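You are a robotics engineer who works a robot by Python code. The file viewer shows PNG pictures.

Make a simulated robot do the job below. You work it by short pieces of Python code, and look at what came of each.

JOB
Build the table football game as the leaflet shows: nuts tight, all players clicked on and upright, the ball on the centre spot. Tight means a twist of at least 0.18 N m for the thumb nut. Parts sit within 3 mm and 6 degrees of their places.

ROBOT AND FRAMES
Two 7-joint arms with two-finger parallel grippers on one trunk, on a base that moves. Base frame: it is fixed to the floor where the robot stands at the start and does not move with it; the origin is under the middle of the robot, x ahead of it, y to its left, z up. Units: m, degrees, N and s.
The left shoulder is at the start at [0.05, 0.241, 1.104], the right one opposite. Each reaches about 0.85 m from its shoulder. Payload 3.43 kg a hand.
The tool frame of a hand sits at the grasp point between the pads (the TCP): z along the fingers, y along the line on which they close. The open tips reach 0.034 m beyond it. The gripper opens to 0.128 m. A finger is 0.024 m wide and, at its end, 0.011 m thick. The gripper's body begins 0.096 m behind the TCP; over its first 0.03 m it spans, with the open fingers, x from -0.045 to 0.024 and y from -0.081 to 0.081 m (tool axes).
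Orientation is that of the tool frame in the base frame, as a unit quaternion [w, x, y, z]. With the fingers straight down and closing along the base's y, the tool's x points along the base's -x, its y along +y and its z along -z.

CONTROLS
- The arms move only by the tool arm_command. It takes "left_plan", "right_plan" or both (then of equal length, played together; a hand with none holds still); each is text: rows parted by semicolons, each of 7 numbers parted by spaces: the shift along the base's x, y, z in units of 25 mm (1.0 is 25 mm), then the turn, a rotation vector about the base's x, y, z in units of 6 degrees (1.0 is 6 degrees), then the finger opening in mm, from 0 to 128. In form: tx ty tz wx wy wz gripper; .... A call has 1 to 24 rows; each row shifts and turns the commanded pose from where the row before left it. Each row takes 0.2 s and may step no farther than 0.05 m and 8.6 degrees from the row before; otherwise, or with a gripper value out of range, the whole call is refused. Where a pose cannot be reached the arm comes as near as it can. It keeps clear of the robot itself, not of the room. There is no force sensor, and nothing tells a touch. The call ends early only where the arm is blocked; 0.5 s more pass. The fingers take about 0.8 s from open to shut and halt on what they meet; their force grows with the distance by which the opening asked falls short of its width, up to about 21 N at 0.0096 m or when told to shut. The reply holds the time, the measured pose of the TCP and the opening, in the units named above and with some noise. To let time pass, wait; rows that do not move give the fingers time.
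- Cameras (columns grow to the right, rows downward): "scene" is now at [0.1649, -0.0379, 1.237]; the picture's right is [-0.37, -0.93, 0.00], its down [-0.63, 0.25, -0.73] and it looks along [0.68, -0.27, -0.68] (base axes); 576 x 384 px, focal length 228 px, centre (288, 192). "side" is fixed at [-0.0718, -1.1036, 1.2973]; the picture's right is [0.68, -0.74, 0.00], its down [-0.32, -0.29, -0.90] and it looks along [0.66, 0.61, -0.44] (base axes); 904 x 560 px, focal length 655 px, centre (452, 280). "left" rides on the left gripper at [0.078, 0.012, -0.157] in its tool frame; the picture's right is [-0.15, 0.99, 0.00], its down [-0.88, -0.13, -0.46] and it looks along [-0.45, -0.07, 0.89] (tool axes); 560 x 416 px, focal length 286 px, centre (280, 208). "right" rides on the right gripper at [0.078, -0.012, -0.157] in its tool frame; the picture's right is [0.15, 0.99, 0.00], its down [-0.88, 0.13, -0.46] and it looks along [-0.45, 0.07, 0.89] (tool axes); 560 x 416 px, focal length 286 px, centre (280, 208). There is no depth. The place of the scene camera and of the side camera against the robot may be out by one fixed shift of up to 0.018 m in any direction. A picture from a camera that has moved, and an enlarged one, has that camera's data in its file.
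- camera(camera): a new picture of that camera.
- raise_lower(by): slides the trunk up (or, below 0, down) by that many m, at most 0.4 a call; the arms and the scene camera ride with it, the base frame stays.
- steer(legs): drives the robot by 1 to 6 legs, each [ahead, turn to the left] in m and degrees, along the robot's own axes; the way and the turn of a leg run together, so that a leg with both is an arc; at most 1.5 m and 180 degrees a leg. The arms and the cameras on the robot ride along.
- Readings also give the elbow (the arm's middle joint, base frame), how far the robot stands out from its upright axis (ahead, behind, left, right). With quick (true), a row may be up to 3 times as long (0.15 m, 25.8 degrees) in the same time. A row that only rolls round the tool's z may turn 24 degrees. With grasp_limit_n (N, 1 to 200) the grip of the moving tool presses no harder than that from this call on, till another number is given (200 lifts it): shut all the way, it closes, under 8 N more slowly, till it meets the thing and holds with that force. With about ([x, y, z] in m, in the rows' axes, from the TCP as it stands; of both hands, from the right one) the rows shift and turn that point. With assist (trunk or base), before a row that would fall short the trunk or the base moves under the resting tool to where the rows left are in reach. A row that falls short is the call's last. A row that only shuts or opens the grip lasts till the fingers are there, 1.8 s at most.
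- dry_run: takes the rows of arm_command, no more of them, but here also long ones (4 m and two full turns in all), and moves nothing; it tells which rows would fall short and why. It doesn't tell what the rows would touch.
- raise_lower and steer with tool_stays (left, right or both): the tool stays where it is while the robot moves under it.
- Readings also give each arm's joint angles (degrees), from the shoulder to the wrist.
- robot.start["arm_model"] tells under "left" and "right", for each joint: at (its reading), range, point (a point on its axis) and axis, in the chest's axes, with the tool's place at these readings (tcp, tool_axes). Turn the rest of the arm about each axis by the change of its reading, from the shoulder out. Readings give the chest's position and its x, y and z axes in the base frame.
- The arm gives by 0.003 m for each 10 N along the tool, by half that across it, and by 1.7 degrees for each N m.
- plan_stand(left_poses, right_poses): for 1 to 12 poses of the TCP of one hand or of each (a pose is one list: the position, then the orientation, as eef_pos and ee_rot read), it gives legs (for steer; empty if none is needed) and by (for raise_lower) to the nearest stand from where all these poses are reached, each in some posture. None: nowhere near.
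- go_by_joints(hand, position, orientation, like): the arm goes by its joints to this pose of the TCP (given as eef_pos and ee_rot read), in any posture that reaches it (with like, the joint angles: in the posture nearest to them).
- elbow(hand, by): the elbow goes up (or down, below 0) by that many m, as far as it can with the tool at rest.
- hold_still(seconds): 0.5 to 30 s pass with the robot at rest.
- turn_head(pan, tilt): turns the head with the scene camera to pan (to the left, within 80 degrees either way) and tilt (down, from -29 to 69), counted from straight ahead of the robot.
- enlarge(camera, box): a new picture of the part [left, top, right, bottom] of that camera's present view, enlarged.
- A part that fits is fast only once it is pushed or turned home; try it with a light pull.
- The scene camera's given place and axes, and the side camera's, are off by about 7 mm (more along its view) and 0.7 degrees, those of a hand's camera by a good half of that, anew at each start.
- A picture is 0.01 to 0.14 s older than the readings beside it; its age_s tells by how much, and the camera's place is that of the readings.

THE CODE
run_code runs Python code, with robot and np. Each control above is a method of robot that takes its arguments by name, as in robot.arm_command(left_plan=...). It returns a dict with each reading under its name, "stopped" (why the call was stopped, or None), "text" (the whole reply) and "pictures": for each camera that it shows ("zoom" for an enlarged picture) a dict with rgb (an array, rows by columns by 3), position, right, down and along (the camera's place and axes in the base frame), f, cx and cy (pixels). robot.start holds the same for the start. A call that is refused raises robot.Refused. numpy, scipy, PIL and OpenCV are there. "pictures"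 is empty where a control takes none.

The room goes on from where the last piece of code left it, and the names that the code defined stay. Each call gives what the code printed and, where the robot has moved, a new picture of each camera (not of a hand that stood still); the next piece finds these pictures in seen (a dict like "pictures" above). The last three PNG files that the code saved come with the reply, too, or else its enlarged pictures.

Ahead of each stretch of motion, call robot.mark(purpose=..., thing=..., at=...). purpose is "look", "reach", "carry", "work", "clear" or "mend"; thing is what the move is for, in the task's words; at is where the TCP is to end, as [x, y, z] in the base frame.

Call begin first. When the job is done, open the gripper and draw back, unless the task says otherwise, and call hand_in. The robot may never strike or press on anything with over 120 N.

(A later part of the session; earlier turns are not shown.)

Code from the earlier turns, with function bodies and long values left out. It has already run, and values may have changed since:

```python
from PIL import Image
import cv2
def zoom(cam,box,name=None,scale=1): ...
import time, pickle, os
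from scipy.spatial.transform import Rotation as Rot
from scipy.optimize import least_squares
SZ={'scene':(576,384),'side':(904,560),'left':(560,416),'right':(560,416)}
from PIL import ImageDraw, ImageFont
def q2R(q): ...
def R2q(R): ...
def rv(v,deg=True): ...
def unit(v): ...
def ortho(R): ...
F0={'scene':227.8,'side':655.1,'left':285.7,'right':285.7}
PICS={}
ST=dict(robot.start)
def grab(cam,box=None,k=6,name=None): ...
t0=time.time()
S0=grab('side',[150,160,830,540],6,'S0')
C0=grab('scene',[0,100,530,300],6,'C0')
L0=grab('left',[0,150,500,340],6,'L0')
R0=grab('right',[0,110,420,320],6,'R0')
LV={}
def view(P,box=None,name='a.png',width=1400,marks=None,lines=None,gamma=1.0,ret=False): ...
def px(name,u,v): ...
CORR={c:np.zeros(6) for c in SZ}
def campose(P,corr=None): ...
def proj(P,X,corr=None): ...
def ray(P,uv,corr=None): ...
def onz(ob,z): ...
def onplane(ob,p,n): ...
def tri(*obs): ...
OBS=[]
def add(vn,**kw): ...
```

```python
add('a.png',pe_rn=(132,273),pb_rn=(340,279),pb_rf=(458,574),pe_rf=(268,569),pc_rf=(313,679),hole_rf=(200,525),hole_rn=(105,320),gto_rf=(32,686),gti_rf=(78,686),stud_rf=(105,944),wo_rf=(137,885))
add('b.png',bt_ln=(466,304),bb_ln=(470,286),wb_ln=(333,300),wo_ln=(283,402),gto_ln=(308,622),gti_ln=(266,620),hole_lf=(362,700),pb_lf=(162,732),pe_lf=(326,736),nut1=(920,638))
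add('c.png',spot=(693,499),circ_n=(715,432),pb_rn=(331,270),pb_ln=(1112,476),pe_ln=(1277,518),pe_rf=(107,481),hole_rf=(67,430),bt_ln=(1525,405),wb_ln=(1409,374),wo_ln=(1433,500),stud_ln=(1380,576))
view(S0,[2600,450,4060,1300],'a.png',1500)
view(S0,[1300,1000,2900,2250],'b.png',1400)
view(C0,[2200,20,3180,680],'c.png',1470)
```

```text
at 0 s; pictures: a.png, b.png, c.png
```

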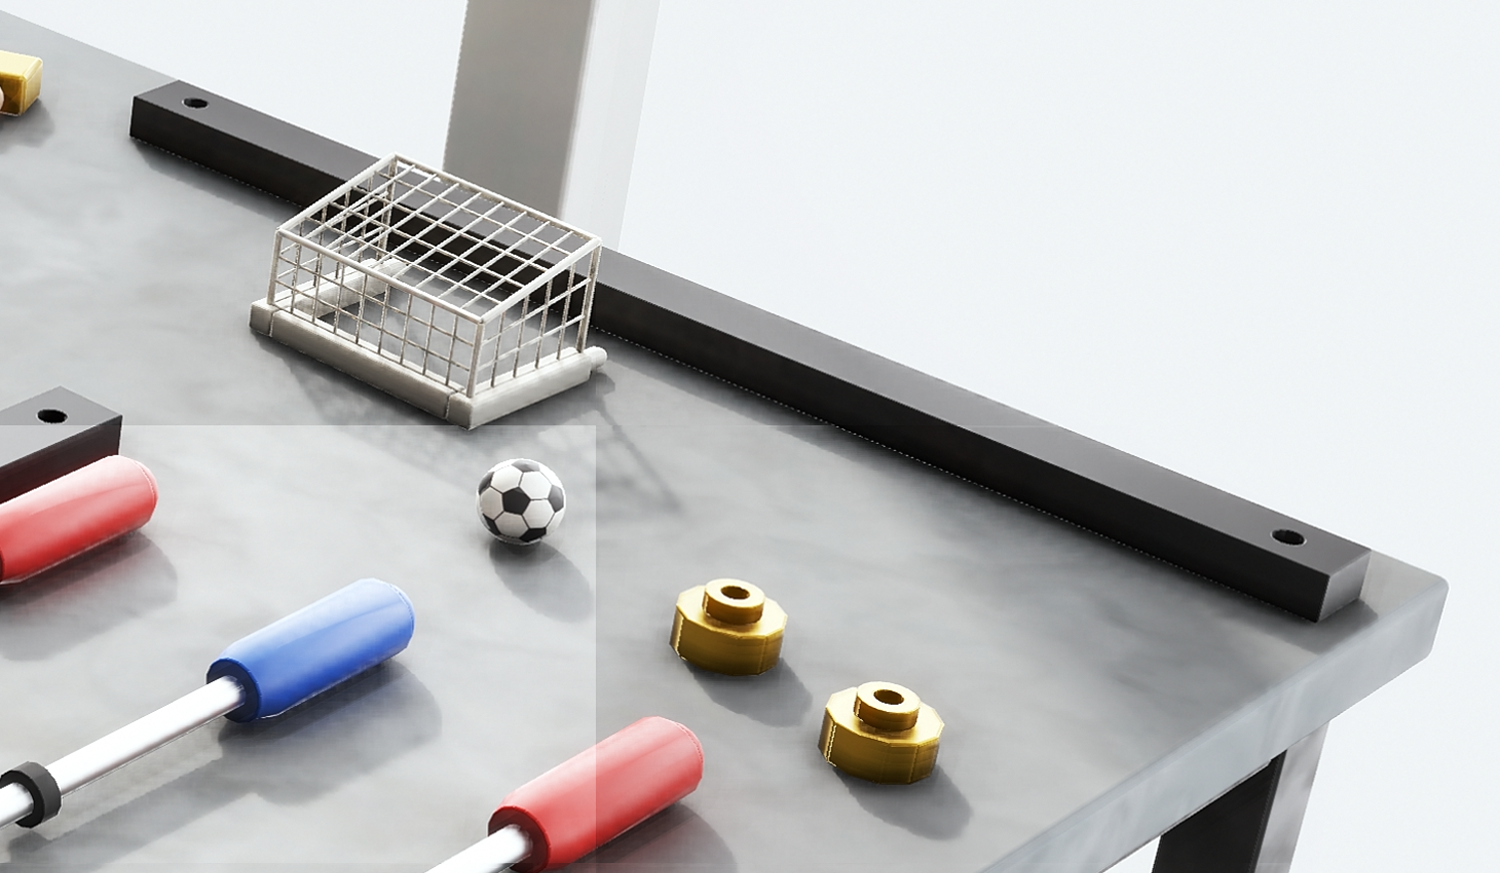

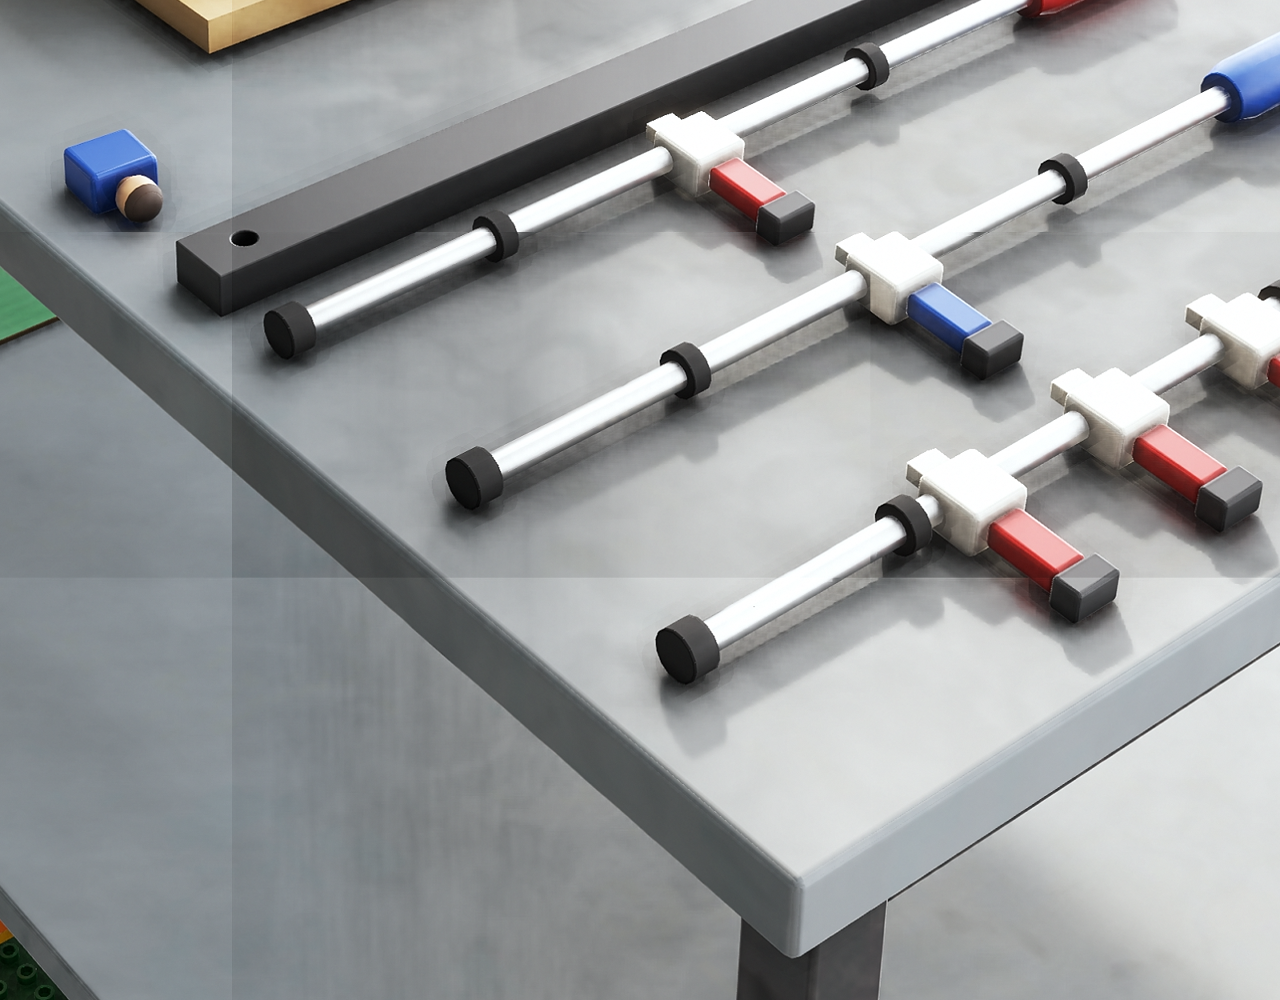

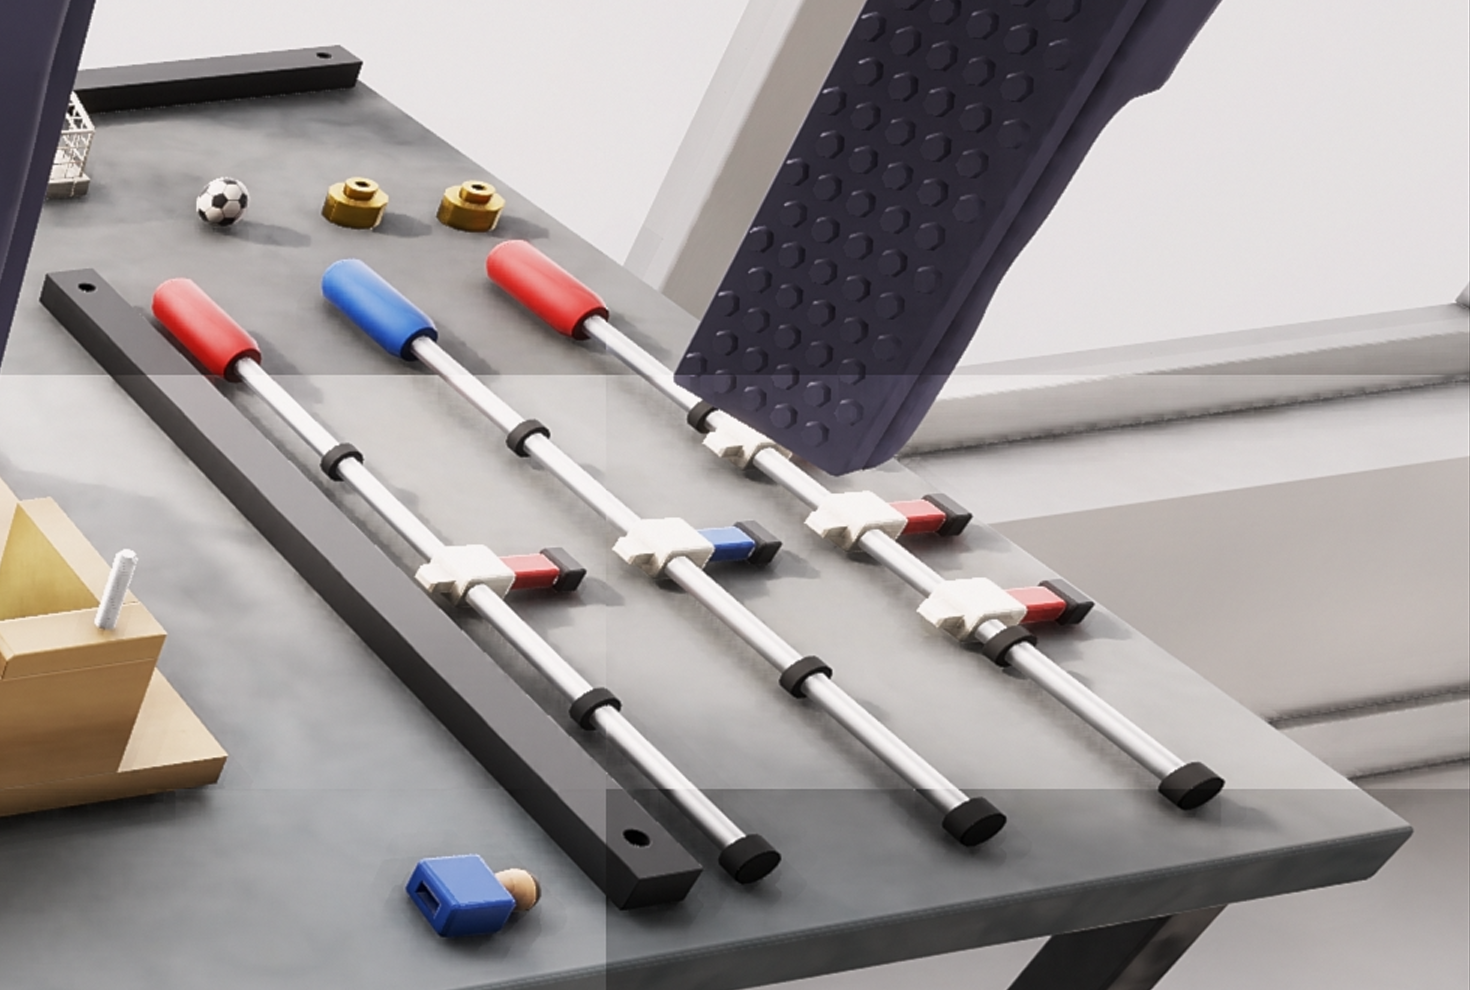

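```python
add('a.png',rail2l=(196,103),rail2r=(1288,537),ball=(521,502),nut3=(734,593),nut4=(888,697),rail1f=(52,416))
add('b.png',rail1n=(244,238),cap_rk=(282,334),cap_bk=(465,482),cap_r3=(679,654))
add('c.png',rail2r=(324,55),ball=(223,202),nut3=(363,184),nut4=(479,188),rail1n=(636,837),cap_rk=(757,867),cap_bk=(983,829),cap_r3=(1200,793))
SYM=dict(pc=('PX','PY',0),pb=('QX','QY',0),pe=('PX','QY',0),hole=('HX','HY',0),stud=('SX','SY','SZ'),bt=('BL','BW',0),bb=('BL','BW','BZ'),wo=('WL','BW','WH'),wb=('WL','BW',0),gti=('WI','GW','WH'),gto=('WL','GW','WH'),gbi=('WI','GW',0),gbo=('WL','GW',0))
GP=dict(PX=.175,PY=.09,QX=.13,QY=.055,HX=.185,HY=.04,SX=.18,SY=.1,SZ=.09,BL=.23,BW=.11,BZ=-.012,WL=.19,WH=.06,WI=.18,GW=.045,CR=.03)
def gpt(n,GP):
    if n=='spot': return np.zeros(3)
    k=n.split('_')
    if len(k)<2: return None
    if k[0]=='circ': return np.array([0,GP['CR']*(1 if k[1]=='f' else -1),0])
    if k[0]=='pm': return np.array([0,GP['PY']*(1 if k[1]=='f' else -1),0])
    if k[0] not in SYM: return None
    v=[GP[a] if a!=0 else 0 for a in SYM[k[0]]]
    return np.array([v[0]*(1 if k[1][0]=='r' else -1),v[1]*(1 if k[1][1]=='f' else -1),v[2]])
def getobs(n): return [(P,uv) for k,P,uv in OBS if k==n]
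for n in ['spot','bt_ln','bt_rn','stud_ln','stud_rn','stud_lf','hole_lf','rail1n','ball','nut1']:
    print(n,*tri(*getobs(n)))
GPOSE=np.r_[tri(*getobs('spot'))[0],-100.]
def bundle(verbose=True,fixGP=False):
    global GP,GPOSE,CORR,FREE
    names=sorted({k for k,_,_ in OBS if gpt(k,GP) is None and len(getobs(k))>1})
    gk=list(GP); cams=list(SZ)
    x0=np.r_[GPOSE,[GP[k] for k in gk],np.concatenate([CORR[c] for c in cams]),np.concatenate([tri(*getobs(n))[0] for n in names])]
    use=[o for o in OBS if gpt(o[0],GP) is not None or o[0] in names]
    def unp(x):
        g=x[:4];gp=dict(zip(gk,x[4:4+len(gk)]));i=4+len(gk)
        co={c:x[i+6*j:i+6*j+6] for j,c in enumerate(cams)};i+=24
        fr={n:x[i+3*j:i+3*j+3] for j,n in enumerate(names)}
        return g,gp,co,fr
    def res(x,pr=False):
        g,gp,co,fr=unp(x);Rg=rv([0,0,g[3]]);r=[]
        for k,P,uv in use:
            X=fr[k] if k in fr else g[:3]+Rg@gpt(k,gp)
            e=(proj(P,X,co)-uv)*6/P['k']
            if pr and np.abs(e).max()>2: print(k,P['name'],e)
            r+=list(e/1.0)
        if pr: print('rms',np.sqrt(np.mean(np.square(r))))
        for c in cams:
            s=[.01]*3+[.01]*3 if c in('scene','side') else [.0025]*3+[.004]*3
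            r+=list(co[c]/s)
        return np.array(r)
    s=least_squares(res,x0,loss='soft_l1',f_scale=2,x_scale='jac')
    GPOSE,GP,CORR,FREE=unp(s.x); res(s.x,True)
    if verbose:
        print(GPOSE);print({k:round(v*1000,1) for k,v in GP.items()})
        for c in cams: print(c,CORR[c][:3]*1000,np.degrees(CORR[c][3:]))
        for n in names: print(n,FREE[n])
bundle()
```

```text
spot [ 0.6537 -0.2883  0.8081] [0.0005 0.0006 0.0014 0.0012]
bt_ln [ 0.5872 -0.0456  0.8045] [0.0048 0.0011 0.0059 0.0043]
bt_rn [ 0.504  -0.4905  0.8083] [0.0002 0.0002]
stud_ln [ 0.5816 -0.1015  0.8865] [0.0023 0.0024 0.0031]
stud_rn [ 0.5214 -0.4388  0.8876] [0.0006 0.0007 0.0012]
stud_lf [ 0.7872 -0.1367  0.8875] [0.0009 0.0009]
hole_lf [ 0.7237 -0.111   0.8071] [0.0031 0.0023 0.0042]
rail1n [ 0.4292 -0.5814  0.8072] [0.0002 0.0002]
ball [ 0.8092 -0.7482  0.8054] [0.0008 0.0008]
nut1 [0.7234 0.0696 0.8088] [0.0043 0.0043]
pc_rf L0 [ 3.0894 -0.7228]
rms 0.5910784140358202
[   0.6681   -0.291     0.7972 -100.2581]
{'PX': np.float64(172.3), 'PY': np.float64(91.5), 'QX': np.float64(118.7), 'QY': np.float64(50.3), 'HX': np.float64(185.4), 'HY': np.float64(34.8), 'SX': np.float64(173.2), 'SY': np.float64(106.5), 'SZ': np.float64(80.6), 'BL': np.float64(227.2), 'BW': np.float64(114.5), 'BZ': np.float64(-11.9), 'WL': np.float64(189.0), 'WH': np.float64(54.5), 'WI': np.float64(177.4), 'GW': np.float64(41.7), 'CR': np.float64(27.5)}
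scene [ 0.6883  1.2916 11.87  ] [ 0.1643 -0.2721  0.2875]
side [ 3.2141  6.3528 -5.9802] [-0.0051  0.4858  0.2429]
left [-1.05   -0.1504 -1.9367] [ 0.1941  0.1545 -0.1255]
right [1.4461 0.6541 1.3468] [-0.2679 -0.1887  0.0381]
ball [ 0.8261 -0.7574  0.7916]
cap_bk [ 0.4066 -0.6953  0.7882]
cap_r3 [ 0.3928 -0.7739  0.7879]
cap_rk [ 0.4208 -0.6171  0.788 ]
nut1 [0.7365 0.0688 0.797 ]
nut3 [ 0.8086 -0.82    0.7967]
nut4 [ 0.7862 -0.8664  0.7966]
rail1f [ 0.7811 -0.6462  0.7949]
rail1n [ 0.4394 -0.5845  0.795 ]
rail2r [ 0.9326 -0.9104  0.7945]
at 0 s; pictures: none, as the robot has not moved
```

```python
def G2W(p): return GPOSE[:3]+np.array(p)@rv([0,0,GPOSE[3]]).T
def W2G(p): return (np.array(p)-GPOSE[:3])@rv([0,0,GPOSE[3]])
def RG(): return rv([0,0,GPOSE[3]])
def orth(P,xr,yr,zg,ppm,name,grid=0.05,ret=False):
    xs=np.arange(xr[0],xr[1],1/ppm)+.5/ppm; ys=np.arange(yr[1],yr[0],-1/ppm)-.5/ppm
    X,Y=np.meshgrid(xs,ys); W=G2W(np.stack([X,Y,np.full_like(X,zg)],-1))
    uv=proj(P,W).astype(np.float32)-.5
    o=cv2.remap(P['rgb'],uv[...,0],uv[...,1],cv2.INTER_CUBIC)
    if grid:
        for x in np.arange(np.ceil(xr[0]/grid)*grid,xr[1],grid):
            u=int((x-xr[0])*ppm); cv2.line(o,(u,0),(u,8),(255,255,0),1); cv2.putText(o,'%d'%round(x*1000),(u-12,20),0,.35,(255,255,0),1,cv2.LINE_AA)
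        for y in np.arange(np.ceil(yr[0]/grid)*grid,yr[1],grid):
            v=int((yr[1]-y)*ppm); cv2.line(o,(0,v),(8,v),(255,255,0),1); cv2.putText(o,'%d'%round(y*1000),(10,v+4),0,.35,(255,255,0),1,cv2.LINE_AA)
    if ret: return o
    Image.fromarray(o).save(name)
orth(S0,[-.8,.75],[-.3,.48],-.008,1100,'a.png')
orth(C0,[-.8,.75],[-.3,.48],-.008,1100,'b.png')
for n in FREE: print(n,W2G(FREE[n])*1000)
print(W2G([0,0,0]))
```

```text
ball [430.7974 238.5292  -5.59  ]
cap_bk [ 444.3729 -185.3098   -9.0612]
cap_r3 [ 524.2236 -184.88     -9.3292]
cap_rk [ 364.8918 -185.2121   -9.2373]
nut1 [-366.2597    3.2916   -0.1975]
nut3 [495.5642 232.4995  -0.4747]
nut4 [545.2088 218.7355  -0.6359]
rail1f [329.458  174.4755  -2.3326]
rail1n [ 329.5559 -172.713    -2.2249]
rail2r [562.4062 370.6047  -2.705 ]
[-0.1674 -0.7092 -0.7972]
at 0 s; pictures: a.png, b.png
```

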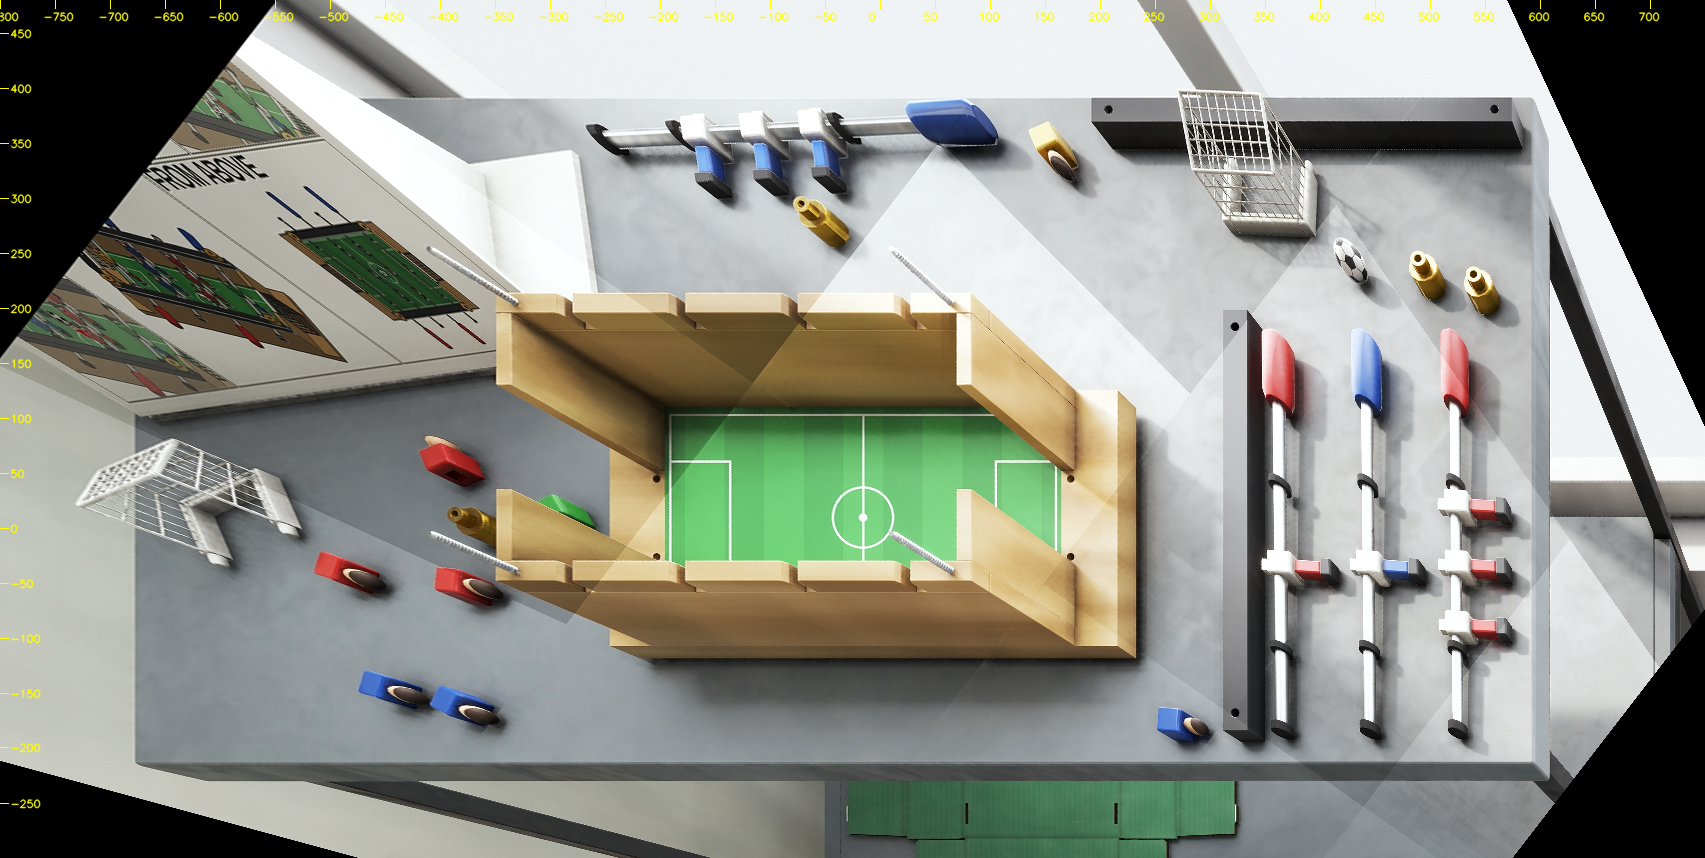

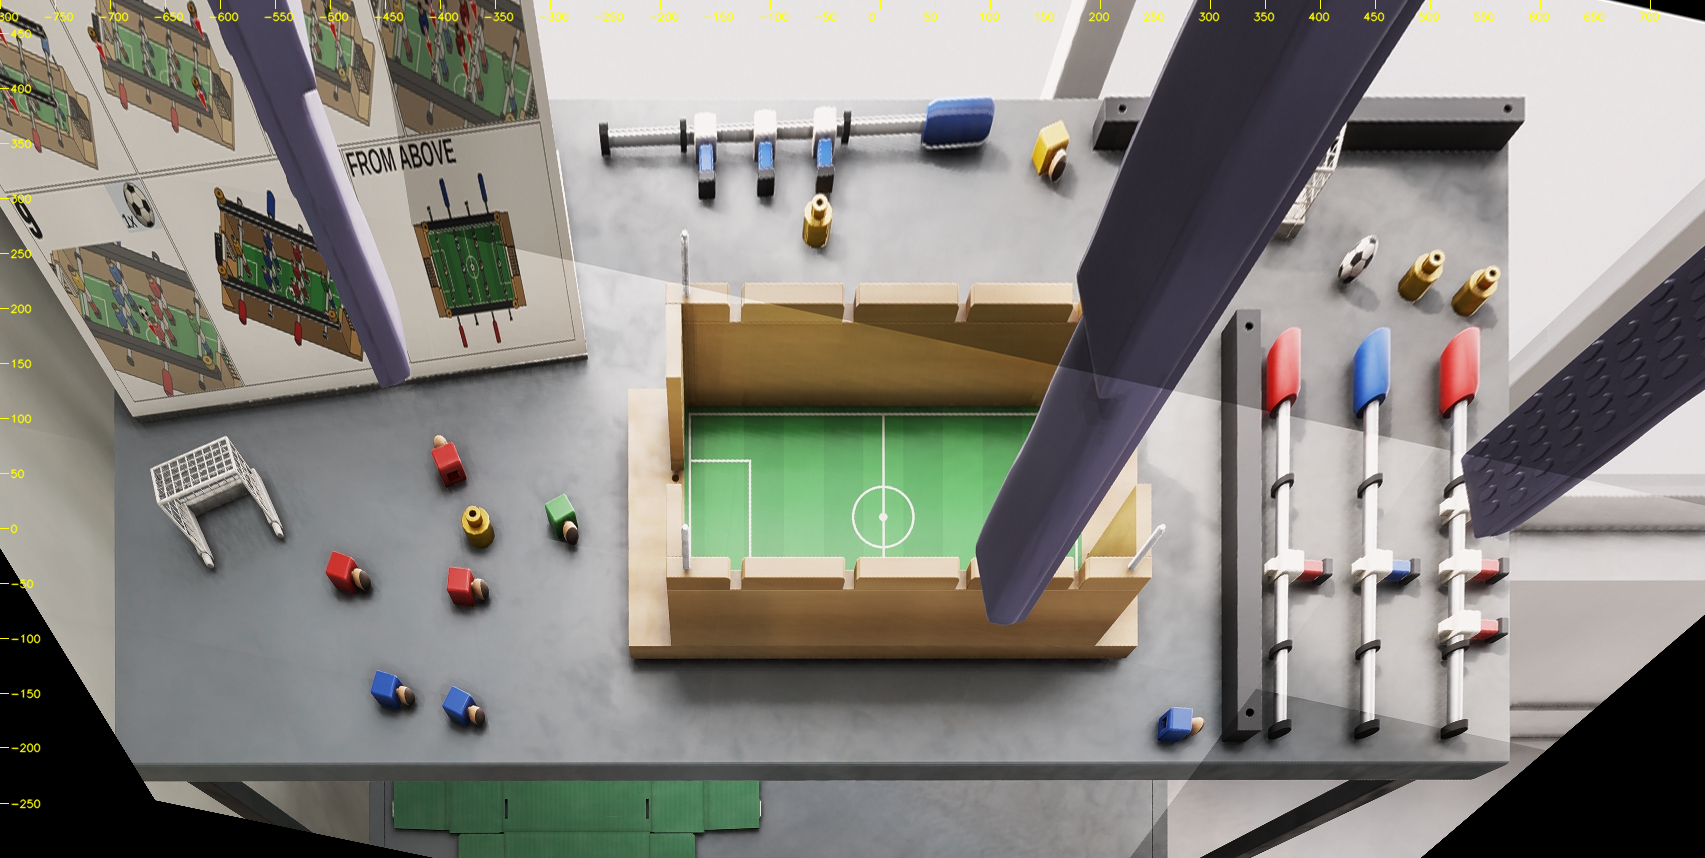

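```python
LS=grab('side',[285,60,440,205],6,'LS')
LC=grab('scene',[28,58,222,186],6,'LC')
view(LS,[290,340,520,580],'a.png',1100)
view(LC,[430,290,640,480],'b.png',1100)
view(LS,[170,560,520,790],'c.png',1400)
```

```text
at 0 s; pictures: a.png, b.png, c.png
```

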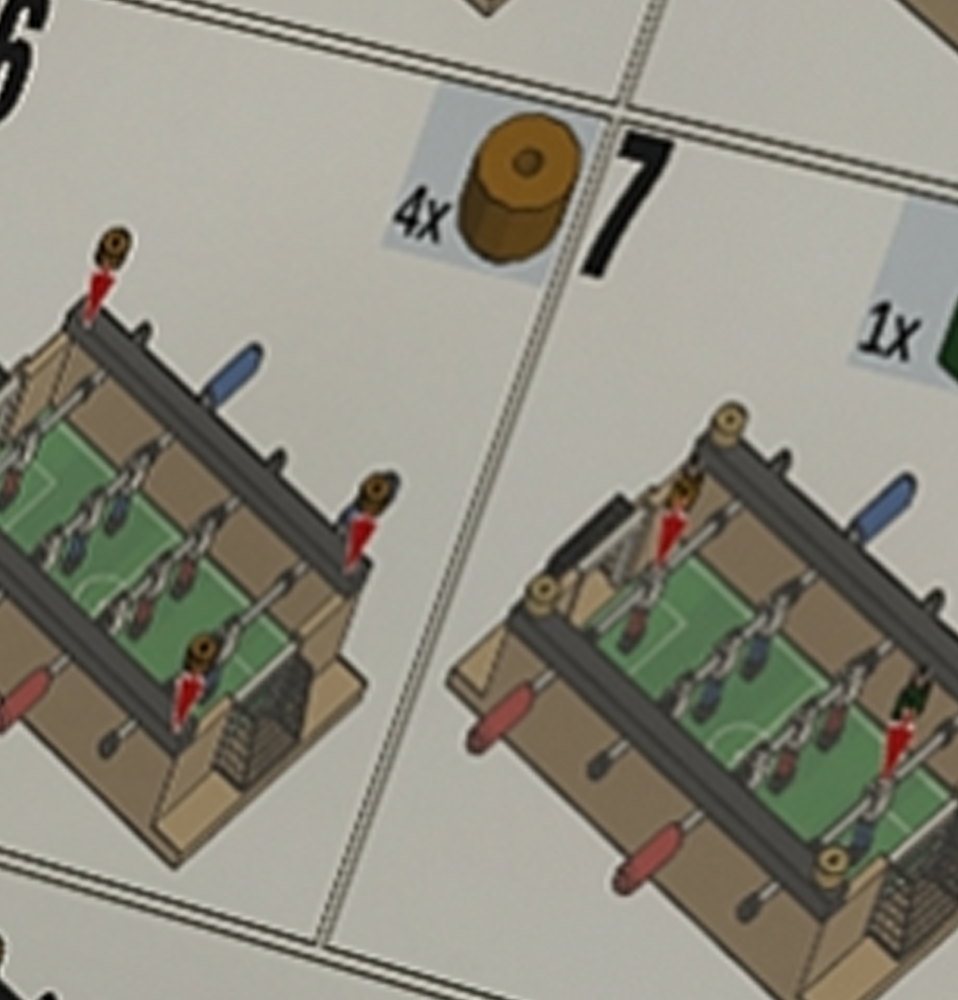

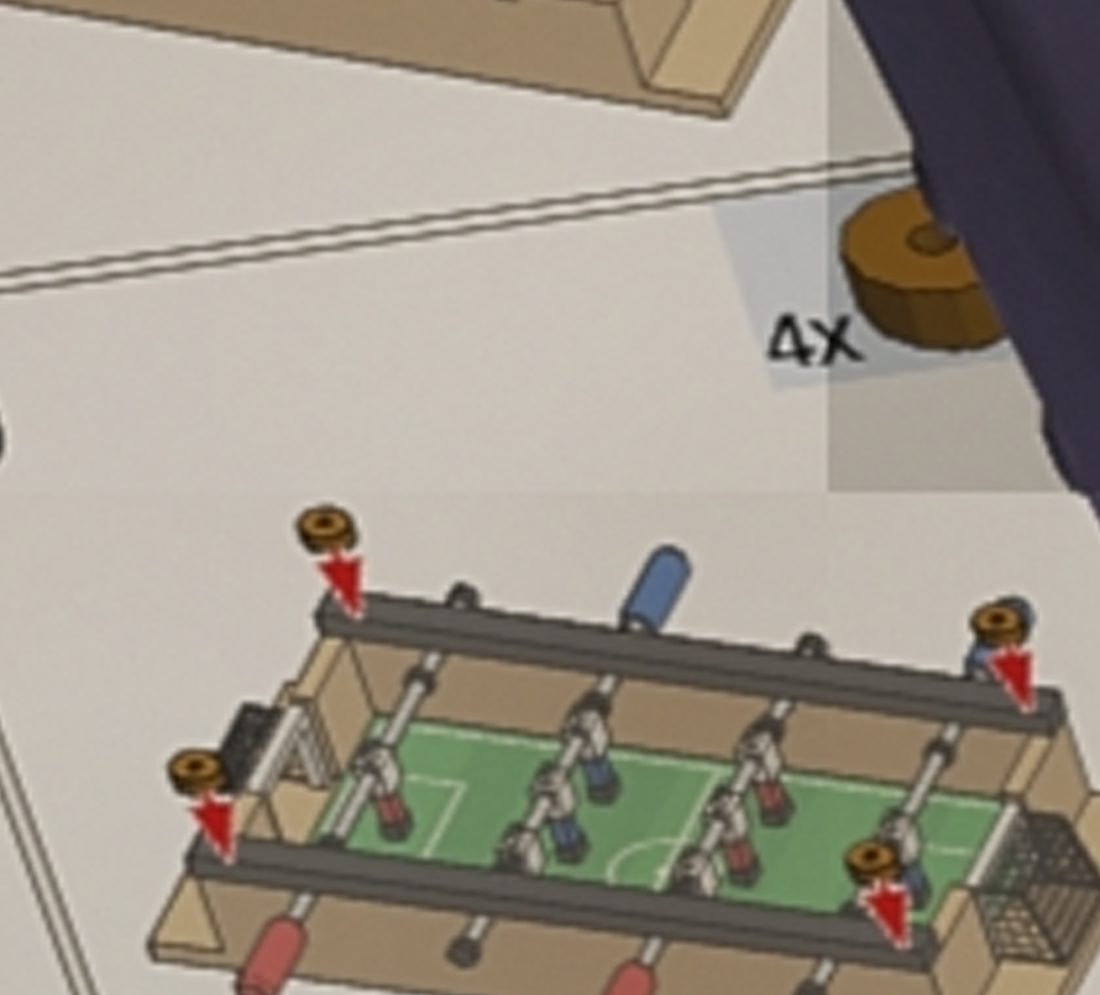

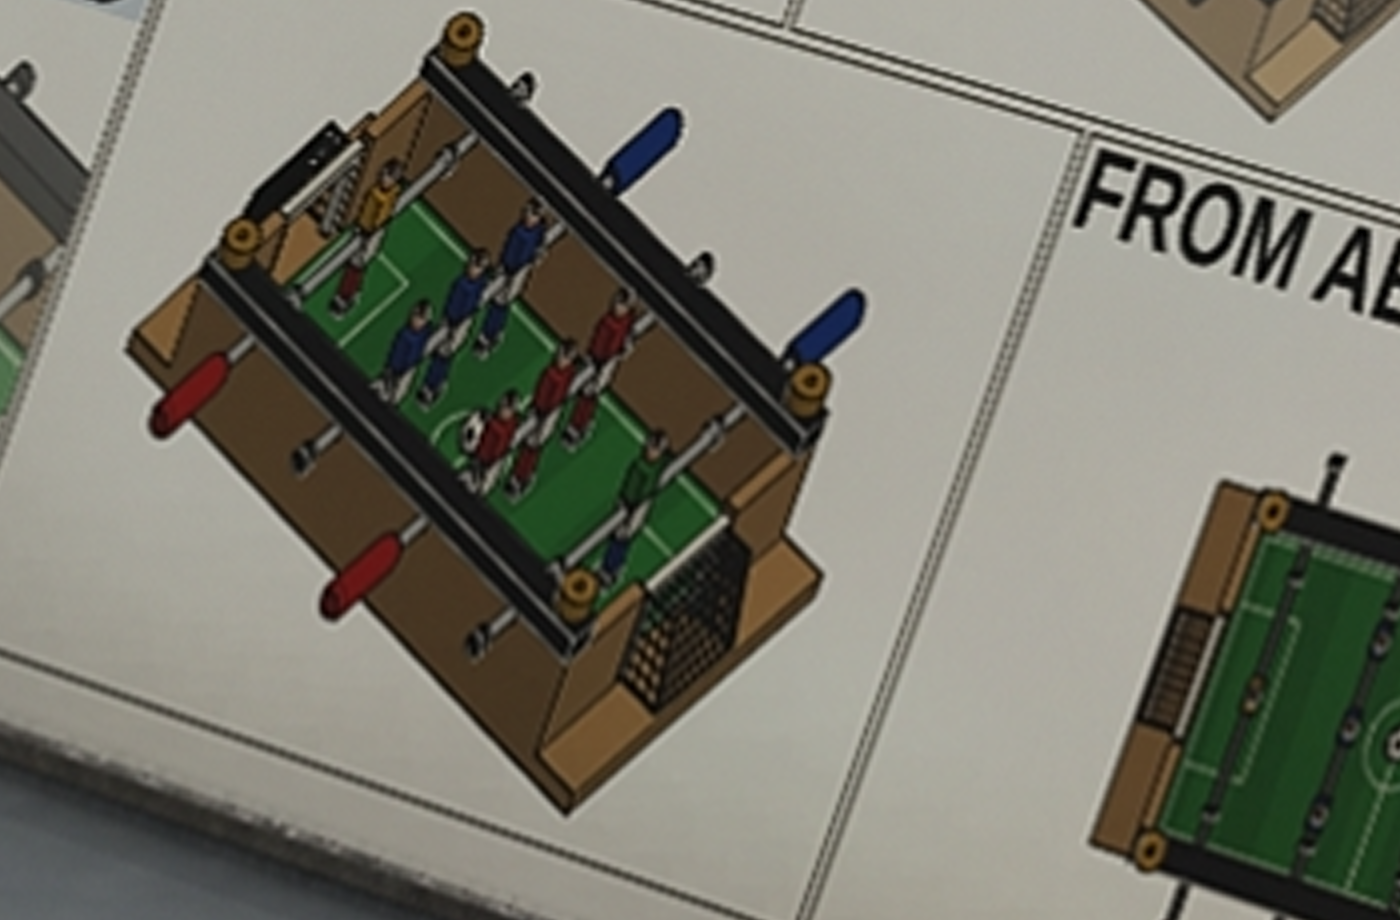

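```python
SF=grab('side',None,2,'SF'); RF=grab('right',[0,0,560,220],3,'RF'); LF=grab('left',[0,0,560,220],3,'LF'); CF=grab('scene',None,3,'CF')
def gridlines(z,xr=(-1,1.6),yr=(-1.6,.8),st=.1):
    L=[]
    for x in np.arange(xr[0],xr[1]+1e-6,st): L.append(([[x,y,z] for y in np.arange(yr[0],yr[1]+1e-6,st)],(255,0,0) if abs(x)<1e-6 else (255,200,0)))
    for y in np.arange(yr[0],yr[1]+1e-6,st): L.append(([[x,y,z] for x in np.arange(xr[0],xr[1]+1e-6,st)],(0,255,0) if abs(y)<1e-6 else (255,200,0)))
    return L
view(SF,[0,300,1400,1120],'a.png',1400,lines=gridlines(0,(0,1.2),(-.5,.6)))
view(RF,None,'b.png',1680,lines=gridlines(0,(-.1,.8),(-1,1)))
view(CF,[0,500,1728,1152],'c.png',1600,lines=gridlines(0,(0,1.5),(-1.5,.8)))
```

```text
at 0 s; pictures: a.png, b.png, c.png
```

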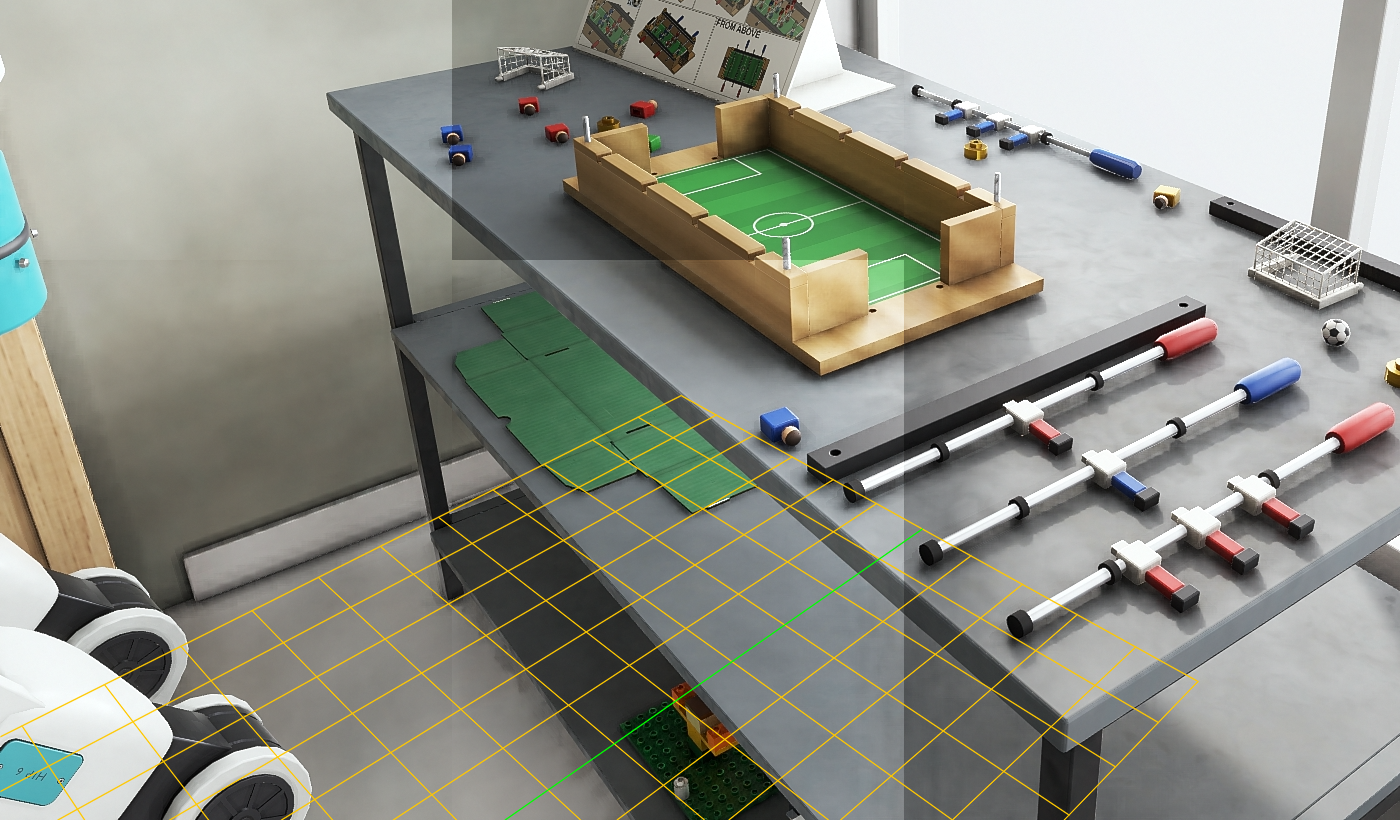

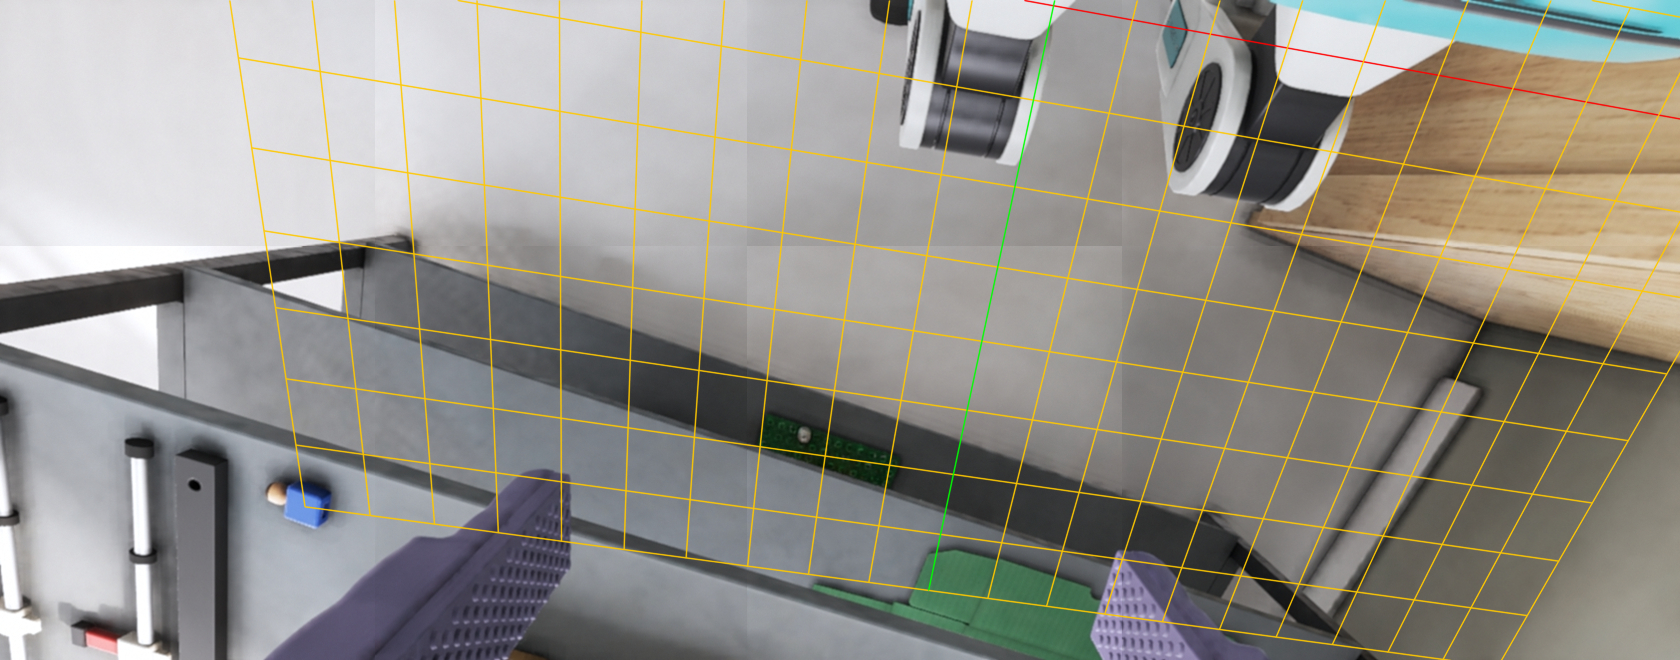

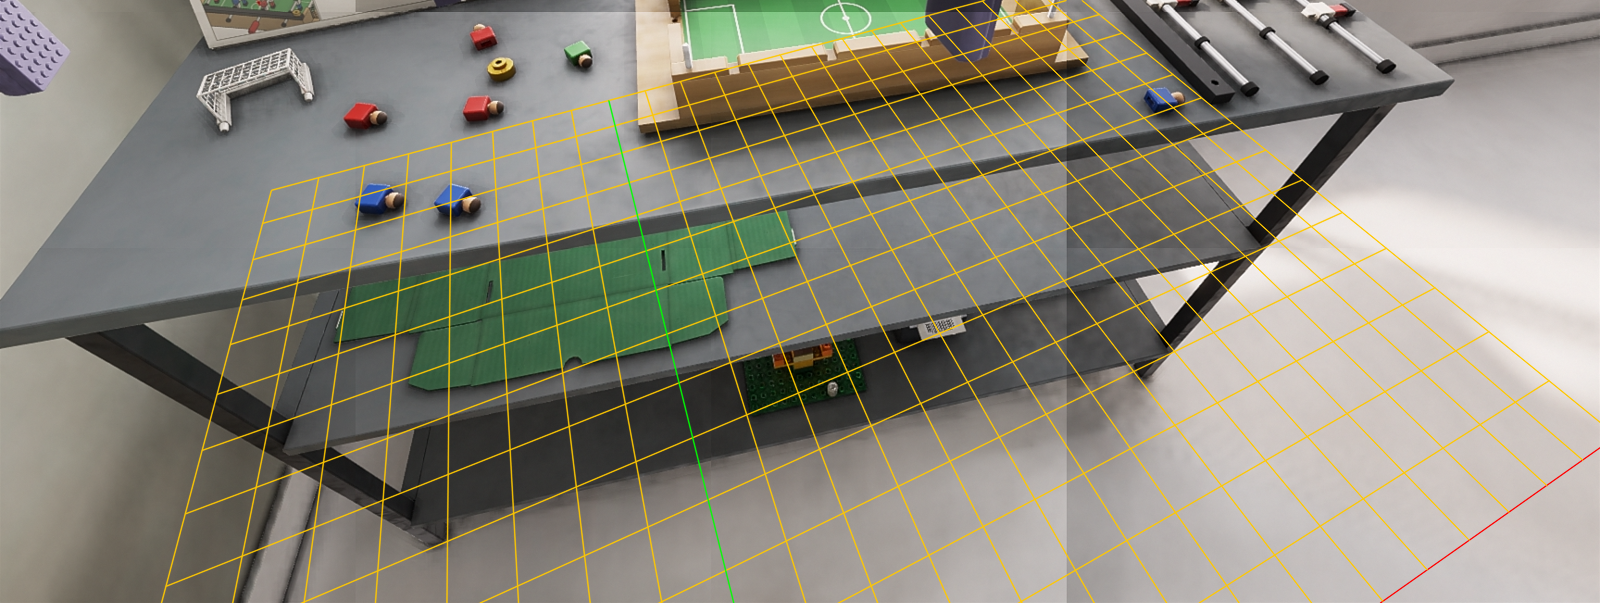

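```python
print('wood floor',onz(px('b.png',1250,228),0),onz(px('b.png',1482,320),0))
print('leg L',onz(px('b.png',1205,515),0),onz(px('a.png',452,600),0),onz(px('c.png',440,545),0))
print('leg R',onz(px('b.png',412,240),0),onz(px('c.png',1148,380),0))
print('skirt',onz(px('a.png',195,602),0),onz(px('b.png',1450,380),0))
print('knee R',tri(px('a.png',238,822),px('b.png',905,80)))
print('knee L',tri(px('a.png',125,668),px('b.png',1198,118)))
print('shelf',tri(px('a.png',392,330),px('c.png',280,448)))
print(W2G(tri(px('a.png',392,330),px('c.png',280,448))[0]),W2G(onz(px('c.png',1148,380),0)),W2G(onz(px('c.png',440,545),0)))
view(LF,None,'a.png',1680,lines=gridlines(0,(-.1,.8),(-1,1)))
view(SF,[0,0,700,1120],'b.png',1400)
view(RF,[800,0,1680,400],'c.png',1680)
```

```text
wood floor [0.2024 0.3278 0.    ] [0.2686 0.6969 0.    ]
leg L [0.6073 0.4067 0.    ] [0.608  0.4041 0.    ] [0.5994 0.4111 0.    ]
leg R [ 0.3825 -0.8012  0.    ] [ 0.378  -0.8134  0.    ]
skirt [0.352  0.6814 0.    ] [0.354  0.6911 0.    ]
knee R (array([ 0.1352, -0.1842,  0.4013]), array([0.0057, 0.0057]))
knee L (array([0.1333, 0.0739, 0.4053]), array([0.0017, 0.0017]))
shelf (array([0.5989, 0.4075, 0.4575]), array([0.0006, 0.0006]))
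[-0.675  -0.1924 -0.3397] [ 0.5657 -0.1923 -0.7972] [-0.6786 -0.1926 -0.7972]
at 0 s; pictures: a.png, b.png, c.png
```

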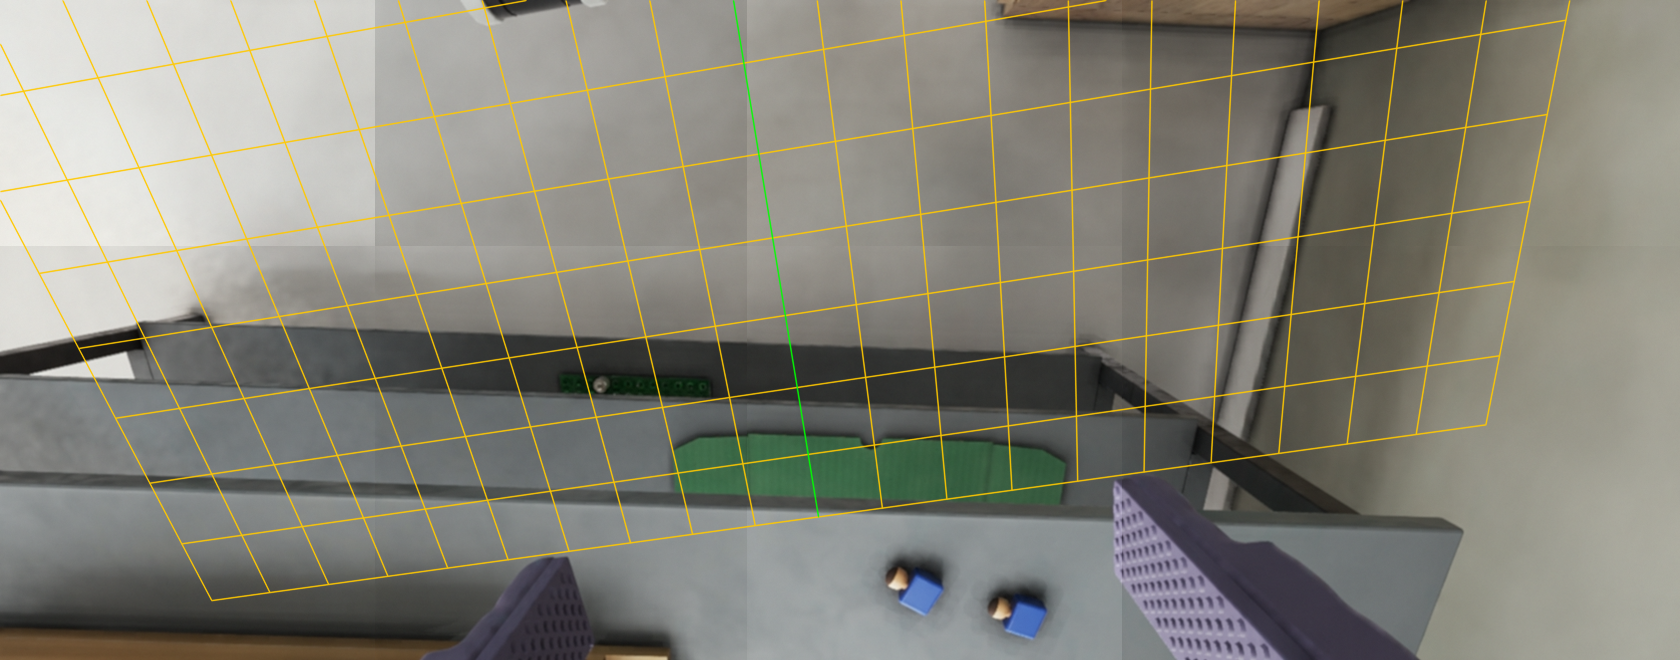

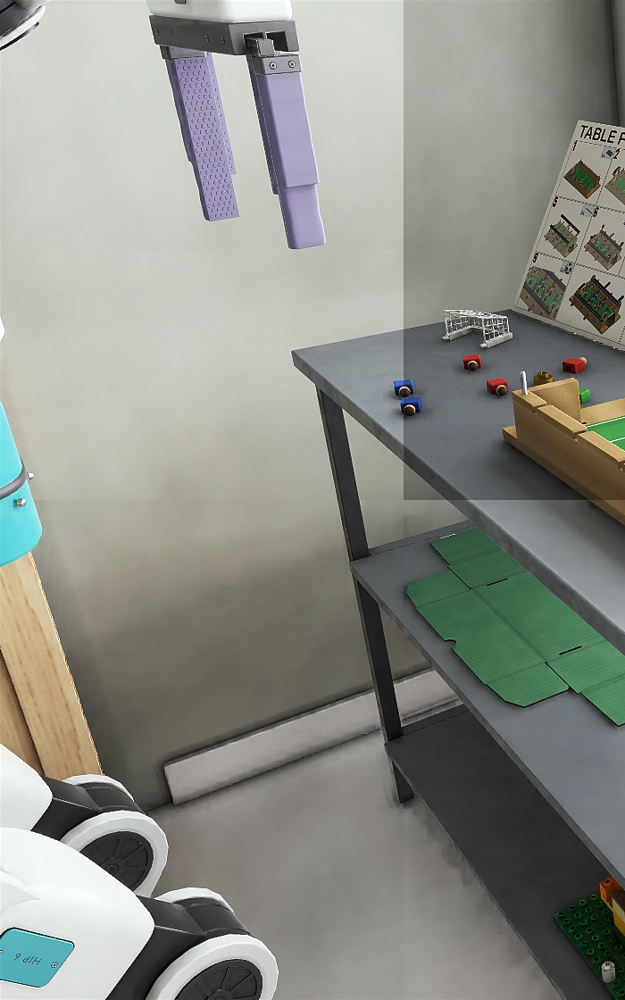

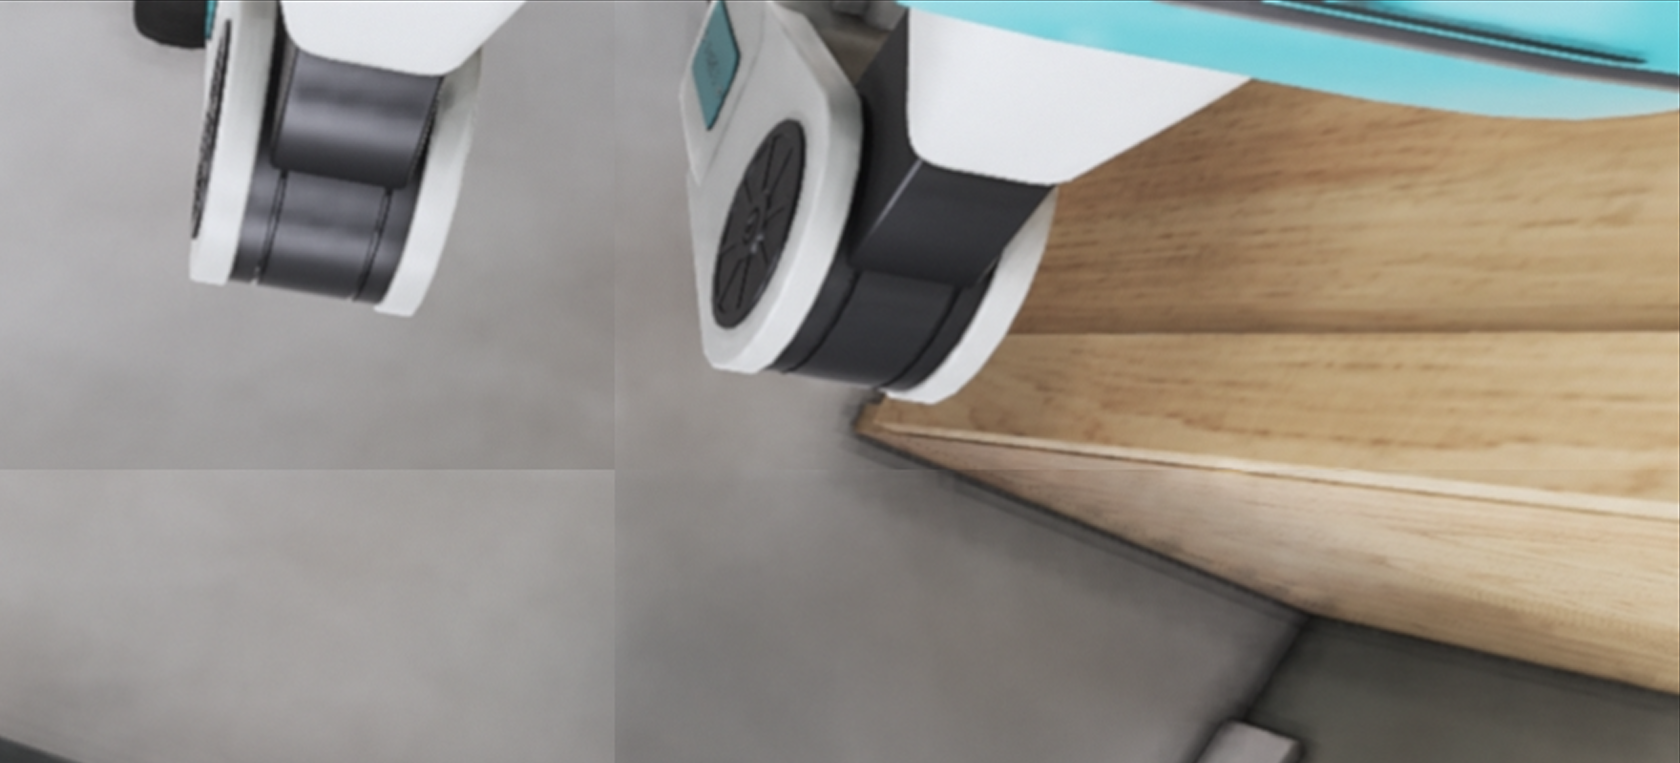

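```python
SH=grab('side',[70,0,200,150],6,'SH')
def TP(st,h): return np.array(st[h+'_eef_pos']),q2R(st[h+'_ee_rot'])
def boxl(lo,hi,p=np.zeros(3),R=np.eye(3),col=(255,0,255)):
    c=np.array([[x,y,z] for x in(lo[0],hi[0]) for y in(lo[1],hi[1]) for z in(lo[2],hi[2])])@R.T+p
    return [(c[[0,1,3,2,0,4,5,7,6,4]],col),(c[[1,5]],col),(c[[3,7]],col),(c[[2,6]],col)]
def handl(st,h):
    p,R=TP(st,h);w=st[h+'_grip_width']/2
    L=boxl([-.012,w,-.096],[.012,w+.011,.034],p,R)+boxl([-.012,-w-.011,-.096],[.012,-w,.034],p,R)+boxl([-.045,-.081,-.126],[.024,.081,-.096],p,R,(0,255,0))
    return L
view(SH,None,'a.png',1000,lines=handl(ST,'right'))
view(RF,None,'b.png',1680,lines=handl(ST,'right'))
view(CF,[0,0,1728,700],'c.png',1728,lines=handl(ST,'right')+handl(ST,'left'))
```

```text
at 0 s; pictures: a.png, b.png, c.png
```

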